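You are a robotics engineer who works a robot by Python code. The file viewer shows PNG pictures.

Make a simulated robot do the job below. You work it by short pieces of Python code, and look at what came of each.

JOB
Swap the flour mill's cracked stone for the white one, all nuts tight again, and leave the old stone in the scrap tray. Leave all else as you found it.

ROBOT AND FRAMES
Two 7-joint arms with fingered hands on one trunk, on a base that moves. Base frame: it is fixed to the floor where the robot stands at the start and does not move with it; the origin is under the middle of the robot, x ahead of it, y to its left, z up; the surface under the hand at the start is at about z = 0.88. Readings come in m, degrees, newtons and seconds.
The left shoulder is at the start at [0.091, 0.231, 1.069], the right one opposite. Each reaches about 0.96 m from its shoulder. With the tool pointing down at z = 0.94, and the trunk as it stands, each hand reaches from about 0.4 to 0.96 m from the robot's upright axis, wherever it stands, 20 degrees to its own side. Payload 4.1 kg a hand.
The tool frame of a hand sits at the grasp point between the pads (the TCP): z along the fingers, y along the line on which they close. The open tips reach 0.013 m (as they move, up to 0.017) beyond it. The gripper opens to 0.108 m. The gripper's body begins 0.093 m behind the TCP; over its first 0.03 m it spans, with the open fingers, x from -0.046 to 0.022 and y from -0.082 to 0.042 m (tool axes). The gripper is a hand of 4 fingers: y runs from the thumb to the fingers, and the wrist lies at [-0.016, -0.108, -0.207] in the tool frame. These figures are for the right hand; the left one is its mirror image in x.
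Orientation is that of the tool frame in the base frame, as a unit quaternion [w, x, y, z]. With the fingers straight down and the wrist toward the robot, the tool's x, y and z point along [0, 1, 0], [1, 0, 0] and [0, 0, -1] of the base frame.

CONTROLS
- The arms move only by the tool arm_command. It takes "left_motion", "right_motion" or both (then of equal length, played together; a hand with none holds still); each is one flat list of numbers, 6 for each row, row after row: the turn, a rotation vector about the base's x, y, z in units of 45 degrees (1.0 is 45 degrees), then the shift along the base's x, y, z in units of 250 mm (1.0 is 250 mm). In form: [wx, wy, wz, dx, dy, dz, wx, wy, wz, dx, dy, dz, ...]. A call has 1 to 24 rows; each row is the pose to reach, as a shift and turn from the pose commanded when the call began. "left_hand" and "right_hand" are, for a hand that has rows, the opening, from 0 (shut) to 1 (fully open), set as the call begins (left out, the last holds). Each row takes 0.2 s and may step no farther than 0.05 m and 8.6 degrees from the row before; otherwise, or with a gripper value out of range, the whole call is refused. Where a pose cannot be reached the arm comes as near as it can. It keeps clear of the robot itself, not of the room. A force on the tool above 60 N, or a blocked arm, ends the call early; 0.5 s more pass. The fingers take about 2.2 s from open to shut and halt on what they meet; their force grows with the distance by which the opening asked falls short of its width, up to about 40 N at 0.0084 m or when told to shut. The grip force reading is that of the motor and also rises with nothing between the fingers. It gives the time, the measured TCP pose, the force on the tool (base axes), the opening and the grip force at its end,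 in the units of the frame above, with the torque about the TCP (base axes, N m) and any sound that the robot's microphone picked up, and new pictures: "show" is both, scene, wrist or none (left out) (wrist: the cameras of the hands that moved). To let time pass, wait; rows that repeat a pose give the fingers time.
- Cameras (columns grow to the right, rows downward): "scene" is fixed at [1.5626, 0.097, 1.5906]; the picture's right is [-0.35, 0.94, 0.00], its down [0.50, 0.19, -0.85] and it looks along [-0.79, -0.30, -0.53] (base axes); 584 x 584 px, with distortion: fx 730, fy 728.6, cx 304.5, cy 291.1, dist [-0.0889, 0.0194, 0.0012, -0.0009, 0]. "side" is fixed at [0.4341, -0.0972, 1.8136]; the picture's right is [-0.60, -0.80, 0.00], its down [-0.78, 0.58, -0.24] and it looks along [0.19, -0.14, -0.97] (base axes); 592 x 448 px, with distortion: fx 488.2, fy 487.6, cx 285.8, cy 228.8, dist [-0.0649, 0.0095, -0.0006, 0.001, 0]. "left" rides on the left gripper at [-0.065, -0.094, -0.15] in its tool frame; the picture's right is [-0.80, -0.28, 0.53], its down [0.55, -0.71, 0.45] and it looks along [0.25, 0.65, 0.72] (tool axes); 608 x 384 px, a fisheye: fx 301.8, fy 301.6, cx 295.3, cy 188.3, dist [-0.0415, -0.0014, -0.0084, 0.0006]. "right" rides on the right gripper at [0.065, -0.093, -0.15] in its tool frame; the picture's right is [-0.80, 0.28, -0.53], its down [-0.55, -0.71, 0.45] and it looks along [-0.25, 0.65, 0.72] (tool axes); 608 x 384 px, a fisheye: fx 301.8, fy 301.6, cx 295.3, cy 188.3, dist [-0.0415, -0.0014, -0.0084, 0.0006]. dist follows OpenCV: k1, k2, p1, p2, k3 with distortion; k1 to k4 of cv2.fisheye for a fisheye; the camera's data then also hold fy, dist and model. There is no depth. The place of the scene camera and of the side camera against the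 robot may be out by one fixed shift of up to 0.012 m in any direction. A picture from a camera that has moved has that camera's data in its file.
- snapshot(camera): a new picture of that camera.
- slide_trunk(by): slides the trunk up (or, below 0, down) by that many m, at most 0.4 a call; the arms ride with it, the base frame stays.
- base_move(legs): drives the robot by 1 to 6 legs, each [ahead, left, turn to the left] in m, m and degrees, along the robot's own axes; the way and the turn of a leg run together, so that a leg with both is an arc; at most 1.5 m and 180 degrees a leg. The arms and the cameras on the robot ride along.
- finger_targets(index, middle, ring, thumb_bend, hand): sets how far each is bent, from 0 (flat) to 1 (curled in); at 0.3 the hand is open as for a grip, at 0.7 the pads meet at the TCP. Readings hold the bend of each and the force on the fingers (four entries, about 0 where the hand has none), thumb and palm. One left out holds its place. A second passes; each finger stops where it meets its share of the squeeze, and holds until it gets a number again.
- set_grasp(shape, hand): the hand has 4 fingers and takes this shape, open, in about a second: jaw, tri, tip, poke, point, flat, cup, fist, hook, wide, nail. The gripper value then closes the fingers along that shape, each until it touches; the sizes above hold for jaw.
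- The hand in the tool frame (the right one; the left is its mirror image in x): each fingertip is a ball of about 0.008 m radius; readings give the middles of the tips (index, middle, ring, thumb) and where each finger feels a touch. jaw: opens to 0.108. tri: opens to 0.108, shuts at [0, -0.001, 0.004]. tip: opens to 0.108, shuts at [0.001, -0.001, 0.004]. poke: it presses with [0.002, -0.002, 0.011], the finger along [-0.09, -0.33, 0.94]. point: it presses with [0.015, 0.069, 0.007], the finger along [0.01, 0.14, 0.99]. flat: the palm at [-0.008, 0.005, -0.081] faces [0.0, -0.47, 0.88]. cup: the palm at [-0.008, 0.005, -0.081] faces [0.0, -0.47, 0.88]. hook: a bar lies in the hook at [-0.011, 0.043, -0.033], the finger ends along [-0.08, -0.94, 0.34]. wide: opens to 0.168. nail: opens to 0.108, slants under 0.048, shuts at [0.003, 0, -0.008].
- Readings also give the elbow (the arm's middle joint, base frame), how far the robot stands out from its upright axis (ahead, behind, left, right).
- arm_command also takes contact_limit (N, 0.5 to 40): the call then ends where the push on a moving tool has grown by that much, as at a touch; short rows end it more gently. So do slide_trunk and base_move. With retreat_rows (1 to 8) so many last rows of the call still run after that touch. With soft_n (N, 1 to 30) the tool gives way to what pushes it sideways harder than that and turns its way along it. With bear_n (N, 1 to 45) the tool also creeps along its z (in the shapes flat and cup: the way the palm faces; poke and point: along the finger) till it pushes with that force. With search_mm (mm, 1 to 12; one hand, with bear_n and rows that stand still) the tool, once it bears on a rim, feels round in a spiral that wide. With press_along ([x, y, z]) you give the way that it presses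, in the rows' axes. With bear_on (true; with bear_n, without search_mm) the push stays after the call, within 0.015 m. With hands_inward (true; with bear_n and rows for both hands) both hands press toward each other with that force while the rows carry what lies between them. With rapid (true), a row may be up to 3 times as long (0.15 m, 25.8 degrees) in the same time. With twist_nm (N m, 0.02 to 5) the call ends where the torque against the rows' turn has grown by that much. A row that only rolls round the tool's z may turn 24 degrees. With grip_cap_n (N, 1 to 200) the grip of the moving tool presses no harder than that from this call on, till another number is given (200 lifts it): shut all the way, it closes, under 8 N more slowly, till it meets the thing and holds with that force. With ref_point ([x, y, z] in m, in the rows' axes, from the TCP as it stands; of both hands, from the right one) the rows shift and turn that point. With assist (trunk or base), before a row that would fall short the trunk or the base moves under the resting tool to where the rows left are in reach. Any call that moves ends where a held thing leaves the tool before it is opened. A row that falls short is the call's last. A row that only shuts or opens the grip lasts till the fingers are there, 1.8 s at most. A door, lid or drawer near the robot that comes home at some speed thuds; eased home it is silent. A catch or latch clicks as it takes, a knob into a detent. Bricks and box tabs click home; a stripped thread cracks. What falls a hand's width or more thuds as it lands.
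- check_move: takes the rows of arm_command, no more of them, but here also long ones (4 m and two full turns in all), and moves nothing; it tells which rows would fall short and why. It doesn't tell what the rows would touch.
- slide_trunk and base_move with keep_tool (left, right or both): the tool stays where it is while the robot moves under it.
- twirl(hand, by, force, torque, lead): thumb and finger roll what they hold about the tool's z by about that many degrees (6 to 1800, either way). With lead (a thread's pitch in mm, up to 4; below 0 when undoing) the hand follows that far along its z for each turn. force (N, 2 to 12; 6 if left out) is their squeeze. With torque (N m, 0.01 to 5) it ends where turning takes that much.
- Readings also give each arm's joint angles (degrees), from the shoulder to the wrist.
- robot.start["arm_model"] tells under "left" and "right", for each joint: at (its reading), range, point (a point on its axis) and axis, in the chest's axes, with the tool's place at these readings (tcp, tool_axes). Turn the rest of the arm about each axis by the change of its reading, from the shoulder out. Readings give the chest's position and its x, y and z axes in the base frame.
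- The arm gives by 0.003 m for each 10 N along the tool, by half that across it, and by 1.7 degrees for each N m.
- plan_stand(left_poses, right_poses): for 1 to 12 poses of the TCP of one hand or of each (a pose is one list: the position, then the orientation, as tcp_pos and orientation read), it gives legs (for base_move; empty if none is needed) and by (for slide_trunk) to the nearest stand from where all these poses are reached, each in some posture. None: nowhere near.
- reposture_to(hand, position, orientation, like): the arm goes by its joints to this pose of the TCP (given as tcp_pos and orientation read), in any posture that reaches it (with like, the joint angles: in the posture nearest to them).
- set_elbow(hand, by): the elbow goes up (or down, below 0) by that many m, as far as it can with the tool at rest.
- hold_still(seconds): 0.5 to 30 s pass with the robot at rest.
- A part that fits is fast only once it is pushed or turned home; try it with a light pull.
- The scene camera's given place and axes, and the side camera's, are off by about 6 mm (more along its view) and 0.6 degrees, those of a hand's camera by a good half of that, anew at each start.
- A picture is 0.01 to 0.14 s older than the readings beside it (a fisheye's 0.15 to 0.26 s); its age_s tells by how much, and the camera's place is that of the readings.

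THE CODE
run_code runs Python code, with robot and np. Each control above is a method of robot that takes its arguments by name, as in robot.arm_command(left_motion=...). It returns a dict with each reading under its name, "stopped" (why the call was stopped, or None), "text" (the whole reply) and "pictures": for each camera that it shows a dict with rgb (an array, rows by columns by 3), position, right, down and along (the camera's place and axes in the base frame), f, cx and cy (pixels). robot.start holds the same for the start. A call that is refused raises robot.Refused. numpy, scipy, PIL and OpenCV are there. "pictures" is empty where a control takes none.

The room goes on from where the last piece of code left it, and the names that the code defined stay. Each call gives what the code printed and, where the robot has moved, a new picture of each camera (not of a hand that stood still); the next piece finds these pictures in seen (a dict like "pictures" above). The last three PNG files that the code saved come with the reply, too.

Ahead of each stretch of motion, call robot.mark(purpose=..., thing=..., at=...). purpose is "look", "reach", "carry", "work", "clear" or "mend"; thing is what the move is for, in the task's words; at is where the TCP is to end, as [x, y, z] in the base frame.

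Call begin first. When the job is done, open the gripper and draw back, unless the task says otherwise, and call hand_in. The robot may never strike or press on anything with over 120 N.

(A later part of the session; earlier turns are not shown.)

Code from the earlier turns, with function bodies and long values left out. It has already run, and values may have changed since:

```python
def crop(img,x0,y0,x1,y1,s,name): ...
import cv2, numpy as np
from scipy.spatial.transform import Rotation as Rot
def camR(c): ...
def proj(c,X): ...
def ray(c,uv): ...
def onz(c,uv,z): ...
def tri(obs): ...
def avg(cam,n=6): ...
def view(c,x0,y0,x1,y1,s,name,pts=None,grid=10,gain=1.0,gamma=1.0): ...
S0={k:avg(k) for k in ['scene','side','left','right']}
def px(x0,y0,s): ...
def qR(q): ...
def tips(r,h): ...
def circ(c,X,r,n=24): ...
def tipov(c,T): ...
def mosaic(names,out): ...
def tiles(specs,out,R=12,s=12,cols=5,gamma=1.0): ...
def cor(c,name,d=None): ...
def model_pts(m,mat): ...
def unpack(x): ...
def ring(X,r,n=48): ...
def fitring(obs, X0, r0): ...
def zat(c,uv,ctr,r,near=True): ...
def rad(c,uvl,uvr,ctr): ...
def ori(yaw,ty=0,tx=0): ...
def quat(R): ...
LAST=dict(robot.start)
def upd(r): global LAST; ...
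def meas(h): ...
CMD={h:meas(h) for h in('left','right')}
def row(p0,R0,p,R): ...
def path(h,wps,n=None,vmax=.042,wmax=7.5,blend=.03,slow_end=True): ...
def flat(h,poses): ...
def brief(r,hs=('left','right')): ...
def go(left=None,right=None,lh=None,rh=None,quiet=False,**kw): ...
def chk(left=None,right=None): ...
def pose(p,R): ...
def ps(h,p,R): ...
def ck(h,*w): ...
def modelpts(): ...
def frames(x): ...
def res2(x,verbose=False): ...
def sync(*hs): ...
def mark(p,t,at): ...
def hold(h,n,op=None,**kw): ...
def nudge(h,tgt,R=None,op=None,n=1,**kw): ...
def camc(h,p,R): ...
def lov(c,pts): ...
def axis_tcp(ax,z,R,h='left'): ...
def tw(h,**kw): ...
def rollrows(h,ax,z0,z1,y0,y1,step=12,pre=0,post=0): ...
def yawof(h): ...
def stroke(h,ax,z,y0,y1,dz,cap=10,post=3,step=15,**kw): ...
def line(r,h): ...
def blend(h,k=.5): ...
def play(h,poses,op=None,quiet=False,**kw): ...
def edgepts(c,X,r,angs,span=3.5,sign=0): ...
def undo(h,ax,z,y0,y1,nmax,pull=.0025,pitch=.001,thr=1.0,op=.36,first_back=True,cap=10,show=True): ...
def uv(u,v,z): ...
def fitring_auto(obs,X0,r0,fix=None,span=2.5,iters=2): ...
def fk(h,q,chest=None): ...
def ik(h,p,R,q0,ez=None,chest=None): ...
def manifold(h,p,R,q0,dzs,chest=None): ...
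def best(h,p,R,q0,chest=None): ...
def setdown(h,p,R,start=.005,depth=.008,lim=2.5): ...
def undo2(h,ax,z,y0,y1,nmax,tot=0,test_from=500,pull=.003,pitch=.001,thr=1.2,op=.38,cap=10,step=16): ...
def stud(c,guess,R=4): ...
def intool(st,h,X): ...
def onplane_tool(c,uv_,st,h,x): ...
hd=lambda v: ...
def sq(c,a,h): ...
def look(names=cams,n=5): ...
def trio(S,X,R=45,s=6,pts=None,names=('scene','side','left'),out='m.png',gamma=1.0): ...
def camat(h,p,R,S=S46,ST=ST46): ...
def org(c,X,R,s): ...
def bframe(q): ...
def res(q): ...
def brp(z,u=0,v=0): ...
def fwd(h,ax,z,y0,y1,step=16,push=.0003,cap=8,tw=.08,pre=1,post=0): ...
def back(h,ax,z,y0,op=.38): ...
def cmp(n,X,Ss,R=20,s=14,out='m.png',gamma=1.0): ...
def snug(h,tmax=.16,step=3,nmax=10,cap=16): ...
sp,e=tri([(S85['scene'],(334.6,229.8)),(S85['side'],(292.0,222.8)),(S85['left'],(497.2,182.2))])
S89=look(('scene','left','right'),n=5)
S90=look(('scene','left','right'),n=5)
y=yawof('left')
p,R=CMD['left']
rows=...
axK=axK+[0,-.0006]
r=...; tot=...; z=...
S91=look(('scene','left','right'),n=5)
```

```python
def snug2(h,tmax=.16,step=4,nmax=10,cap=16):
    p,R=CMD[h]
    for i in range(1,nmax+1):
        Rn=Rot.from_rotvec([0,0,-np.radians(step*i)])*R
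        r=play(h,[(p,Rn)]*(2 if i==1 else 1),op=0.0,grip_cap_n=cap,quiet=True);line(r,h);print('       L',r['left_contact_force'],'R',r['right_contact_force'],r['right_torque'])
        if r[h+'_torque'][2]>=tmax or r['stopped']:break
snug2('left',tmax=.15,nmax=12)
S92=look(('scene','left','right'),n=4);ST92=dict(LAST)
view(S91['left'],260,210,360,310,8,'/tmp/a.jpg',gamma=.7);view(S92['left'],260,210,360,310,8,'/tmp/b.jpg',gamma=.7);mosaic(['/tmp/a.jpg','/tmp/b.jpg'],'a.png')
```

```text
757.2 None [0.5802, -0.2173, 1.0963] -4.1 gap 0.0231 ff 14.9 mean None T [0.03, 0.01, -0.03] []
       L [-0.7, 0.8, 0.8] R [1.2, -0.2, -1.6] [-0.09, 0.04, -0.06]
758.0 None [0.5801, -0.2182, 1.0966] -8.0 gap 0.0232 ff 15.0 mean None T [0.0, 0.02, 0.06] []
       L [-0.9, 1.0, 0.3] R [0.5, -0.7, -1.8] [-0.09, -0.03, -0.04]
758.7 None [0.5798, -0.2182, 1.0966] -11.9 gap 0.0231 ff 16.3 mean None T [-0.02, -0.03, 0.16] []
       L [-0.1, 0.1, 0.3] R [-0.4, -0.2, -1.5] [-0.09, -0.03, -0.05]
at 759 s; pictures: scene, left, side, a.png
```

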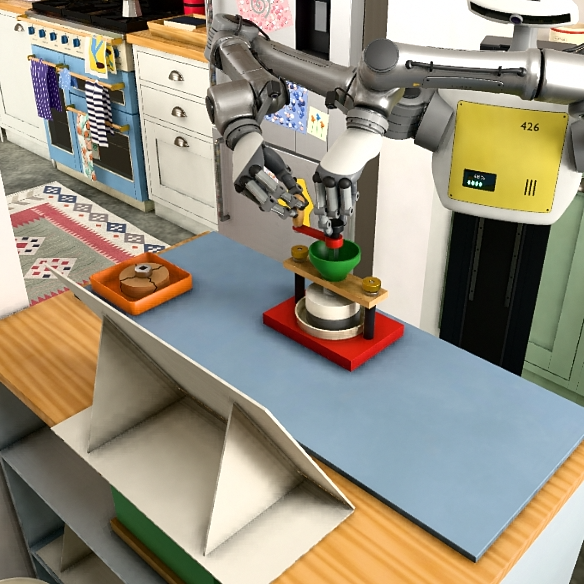

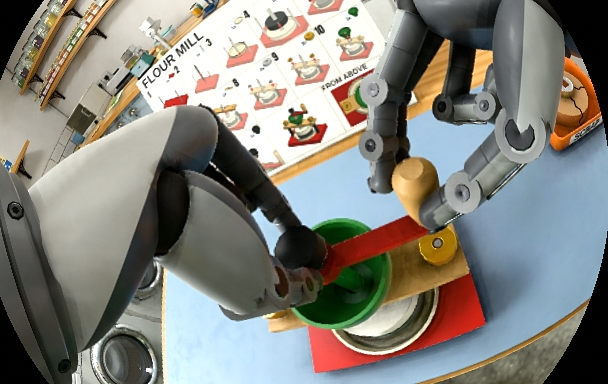

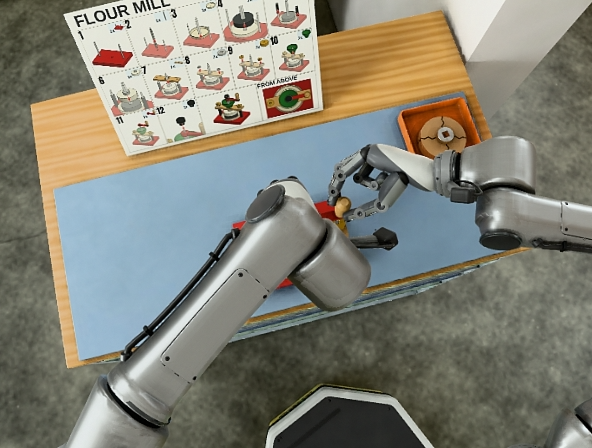

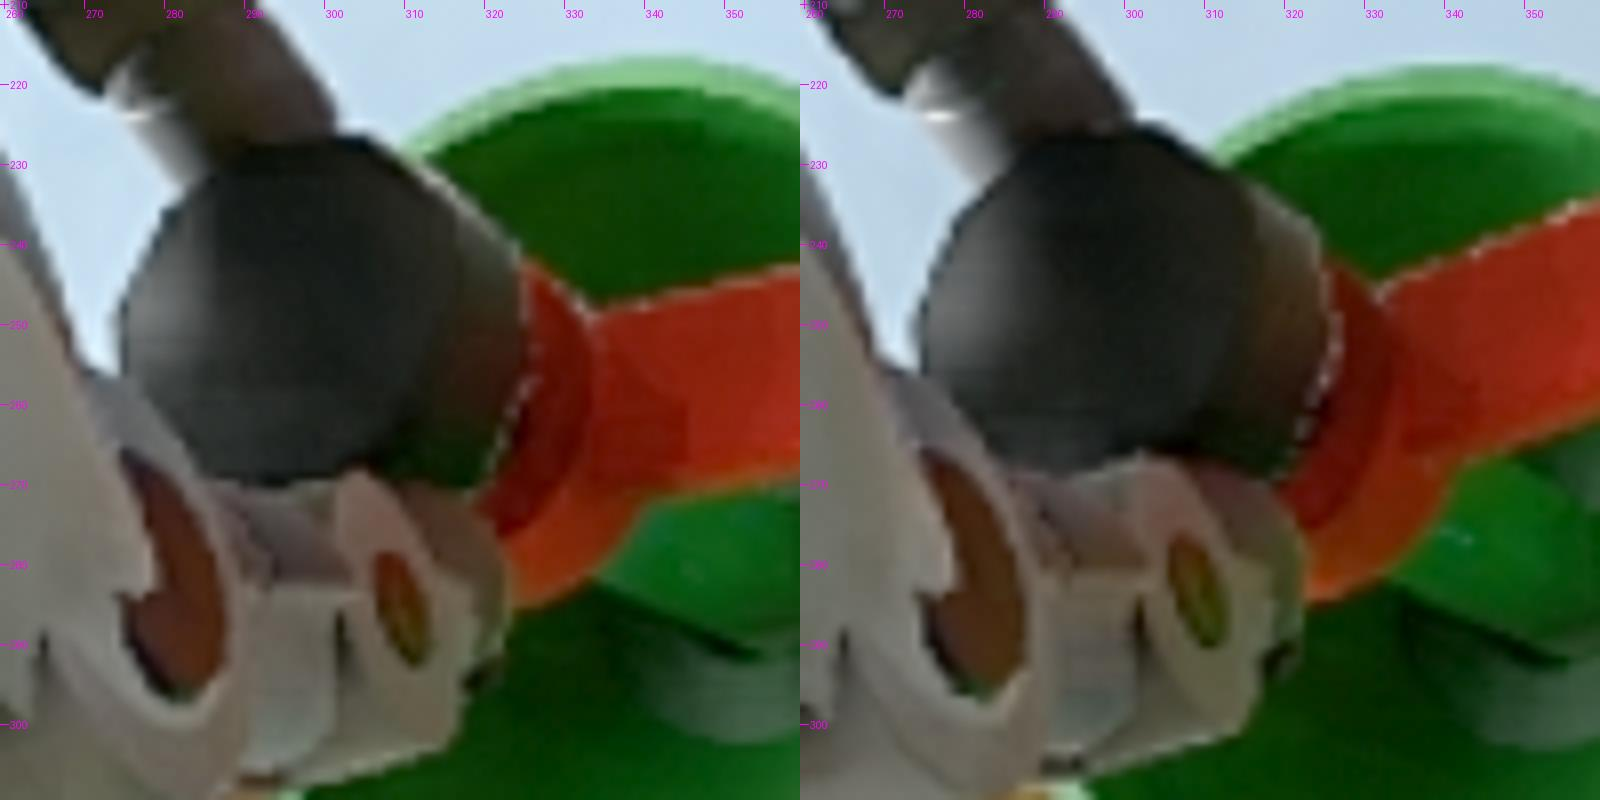

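```python
p,R=CMD['left'];Rn=Rot.from_rotvec([0,0,-np.radians(3)])*R
r=play('left',[(p,Rn)],op=0.0,grip_cap_n=16,quiet=True);line(r,'left');print(r['left_contact_force'],r['right_contact_force'],r['right_torque'])
print(robot.start['left_tcp_pos'],robot.start['right_tcp_pos'],robot.start['left_orientation'],robot.start['right_orientation'])
```

```text
759.4 None [0.5804, -0.2181, 1.0967] -14.7 gap 0.0229 ff 16.2 mean None T [0.02, -0.02, 0.23] []
[-0.7, -2.3, 1.2] [-0.2, 1.3, -0.8] [-0.11, -0.01, -0.05]
[0.6701, 0.0751, 1.1416] [0.5244, -0.4143, 1.0888] [-0.002, 0.707, 0.707, -0.001] [-0.001, 0.706, 0.708, 0.0]
at 759 s; pictures: scene, side
```

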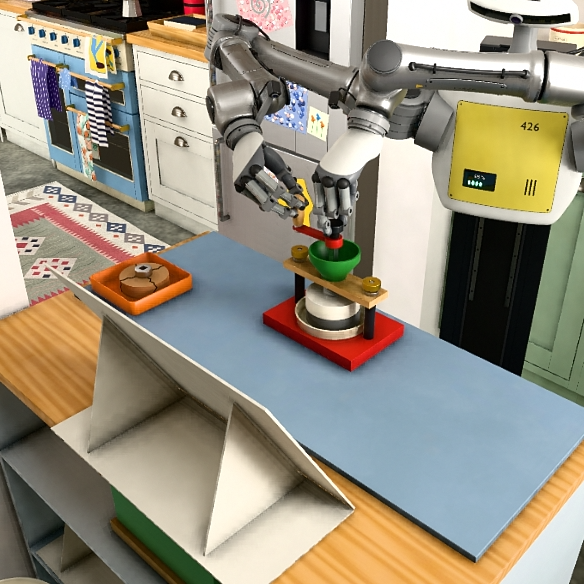

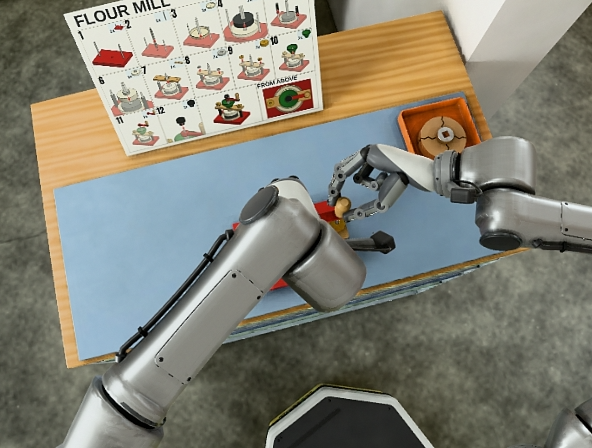

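```python
print([l for l in r['text'].split('\n') if any(w in l.lower() for w in('sound','heard','crack','micro'))])
p,R=CMD['left'];endL=np.array([.63,.05,1.16])
WL=[(p+[.01,.04,.055],R),(endL,ori(-5))]
q,Rq=CMD['right'];zc=Rq.apply([0,0,1]);endR=np.array([.53,-.44,1.17])
WR=[(q-zc*.06,Rq),(endR,ori(5,38))]
print(ck('left',(p+[0,0,.035],R),*WL),ck('right',*WR))
mark('clear','knob',endL)
play('left',[(p,R)]*2+[(p+[0,0,z],R) for z in (.005,.017,.035)],op=.55,grip_cap_n=10,quiet=True)
go(left=WL,vmax=.04,lh=1.0)
mark('clear','crank',endR)
play('right',[(q,Rq)]*3+[(q-zc*k,Rq) for k in (.005,.016,.035)],op=.55,quiet=True)
r=go(right=WR,vmax=.035,rh=1.0)
r=upd(robot.hold_still(seconds=1.0));brief(r)
SF=look(n=6)
view(SF['scene'],250,180,420,380,5,'/tmp/a.jpg');view(S0['scene'],250,180,420,380,5,'/tmp/b.jpg');mosaic(['/tmp/a.jpg','/tmp/b.jpg'],'a.png')
view(SF['side'],200,80,520,310,3,'/tmp/a.jpg');view(S0['side'],200,80,520,310,3,'/tmp/b.jpg');mosaic(['/tmp/a.jpg','/tmp/b.jpg'],'b.png')
```

```text
[]
every row is in reach every row is in reach
t=764.4 stopped=None
 left: p=[0.6336, 0.0501, 1.16] yaw=-4.8 z=[-0.001 -0.001 -1.   ] F=[-0.1, -0.3, -0.4] T=[0.03, 0.0, -0.01] gap=0.1039 gf=0.0 ff=[0.0, 0.0, 0.0, 0.0, 0.0, 0.0]
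t=769.5 stopped=None
 right: p=[0.5323, -0.4435, 1.1712] yaw=5.4 z=[-0.062  0.612 -0.789] F=[0.2, 0.2, 0.2] T=[-0.01, 0.02, 0.01] gap=0.1029 gf=0.1 ff=[0.0, 0.0, 0.0, 0.0, 0.0, 0.0]
t=770.5 stopped=None
 left: p=[0.6335, 0.0501, 1.1602] yaw=-4.8 z=[ 0.  0. -1.] F=[0.1, -0.5, 0.0] T=[0.01, -0.05, 0.01] gap=0.1039 gf=0.0 ff=[0.0, 0.0, 0.1, 0.0, 0.0, 0.0]
 right: p=[0.5324, -0.443, 1.1711] yaw=5.4 z=[-0.063  0.61  -0.79 ] F=[-0.6, 0.0, -0.5] T=[-0.02, 0.01, 0.02] gap=0.1029 gf=0.1 ff=[0.0, 0.0, 0.1, 0.0, 0.1, 0.0]
at 771 s; pictures: scene, right, left, side, a.png, b.png
```

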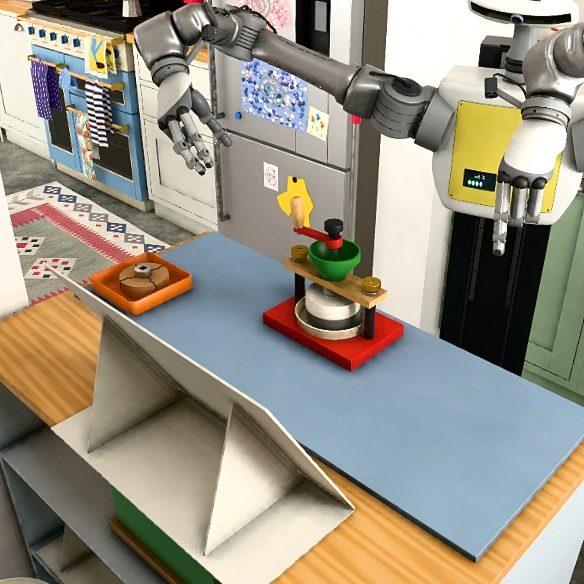

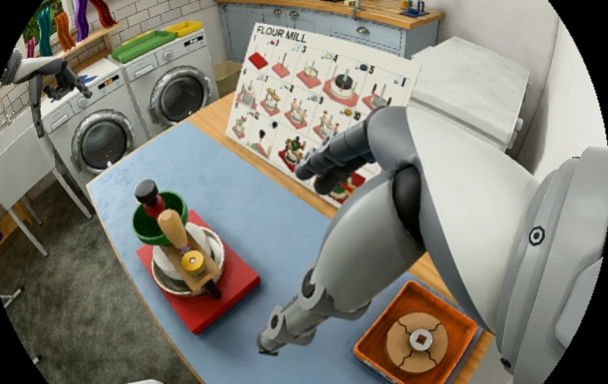

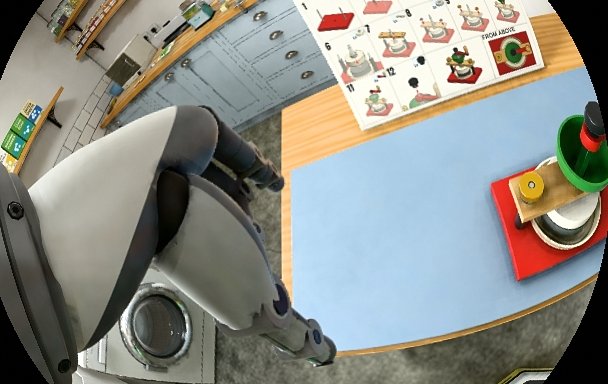

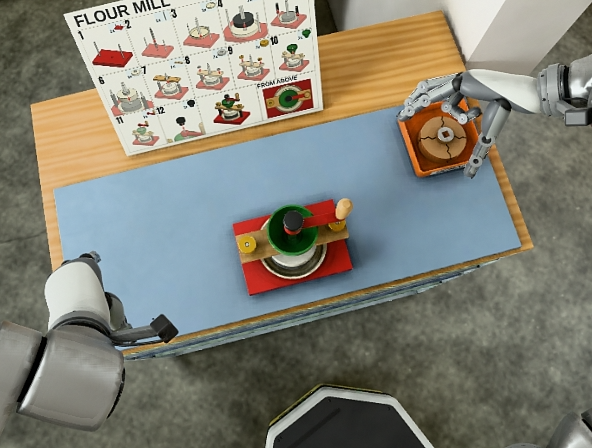

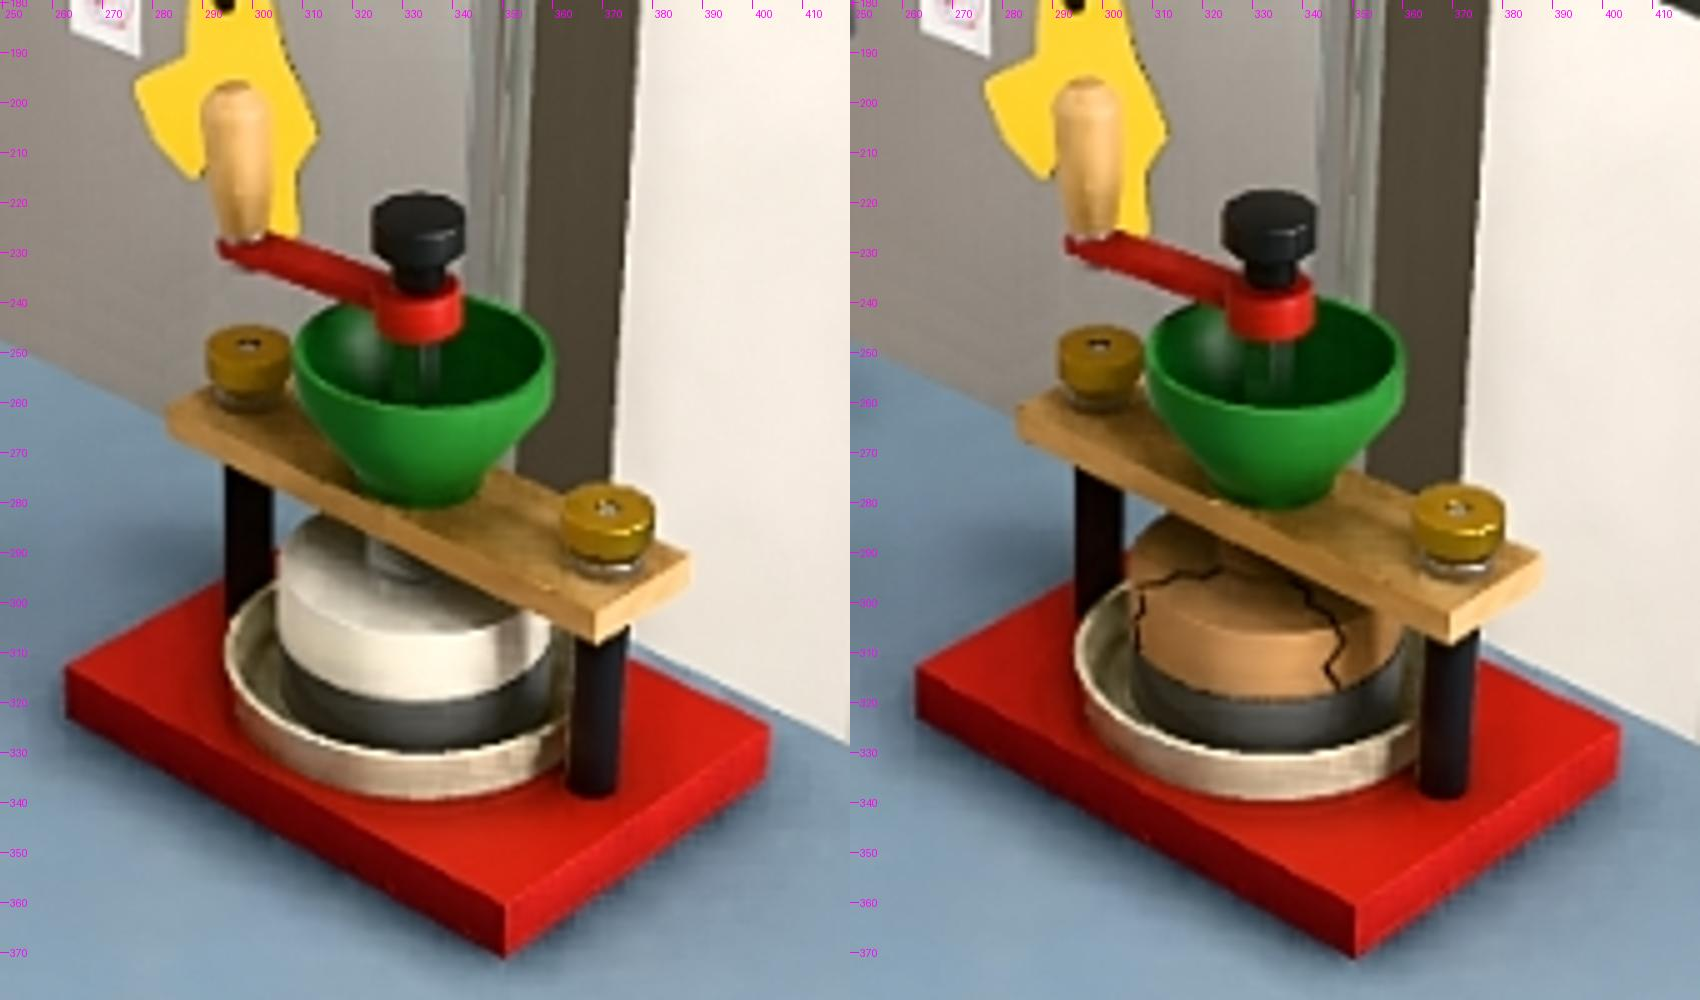

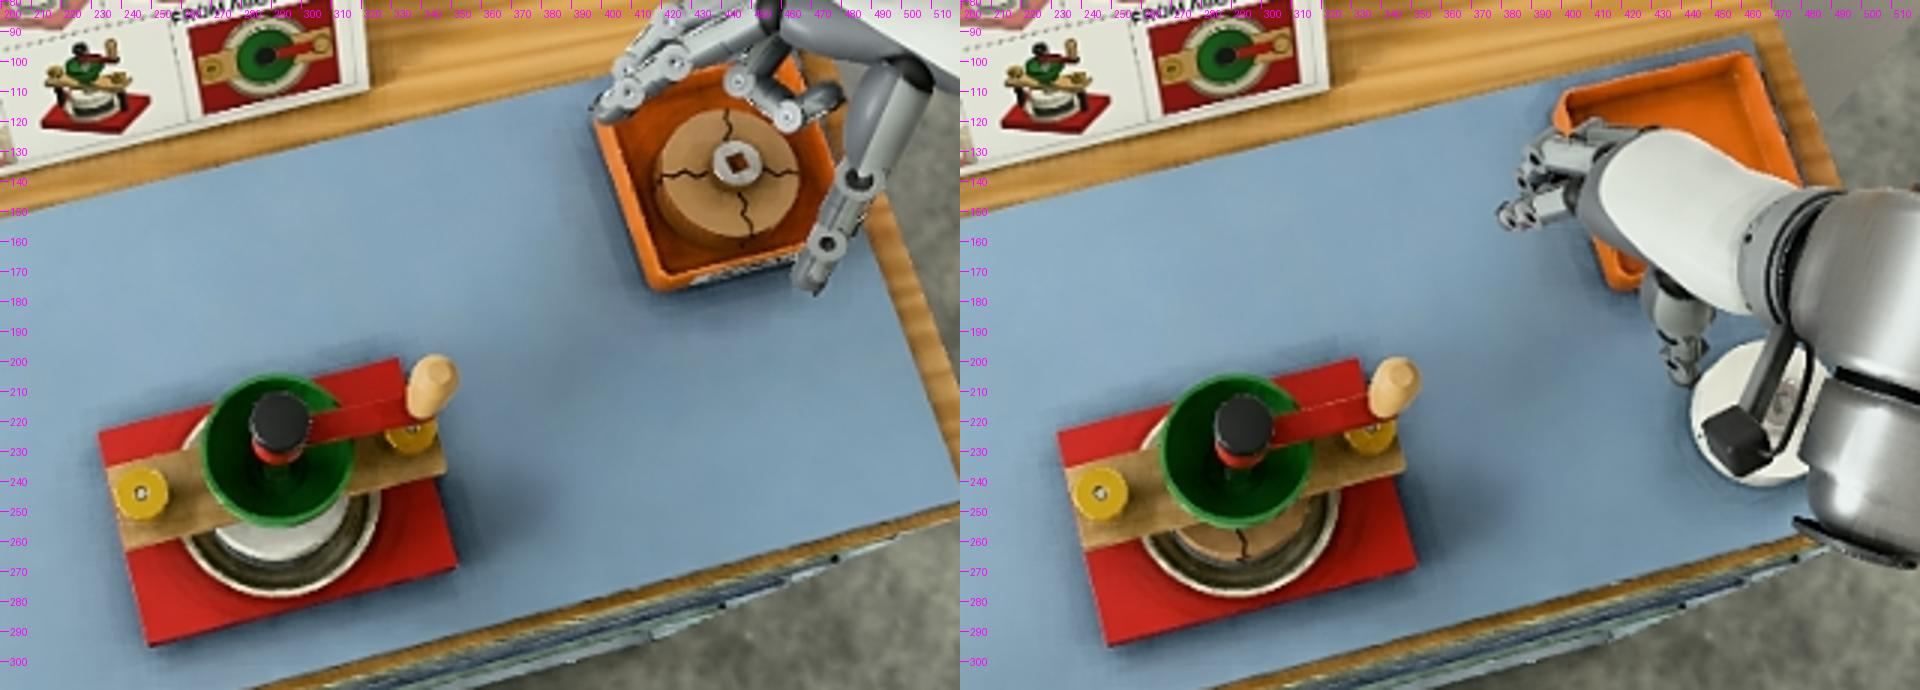

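Request:
hand_in()

```text
Handed in.
```

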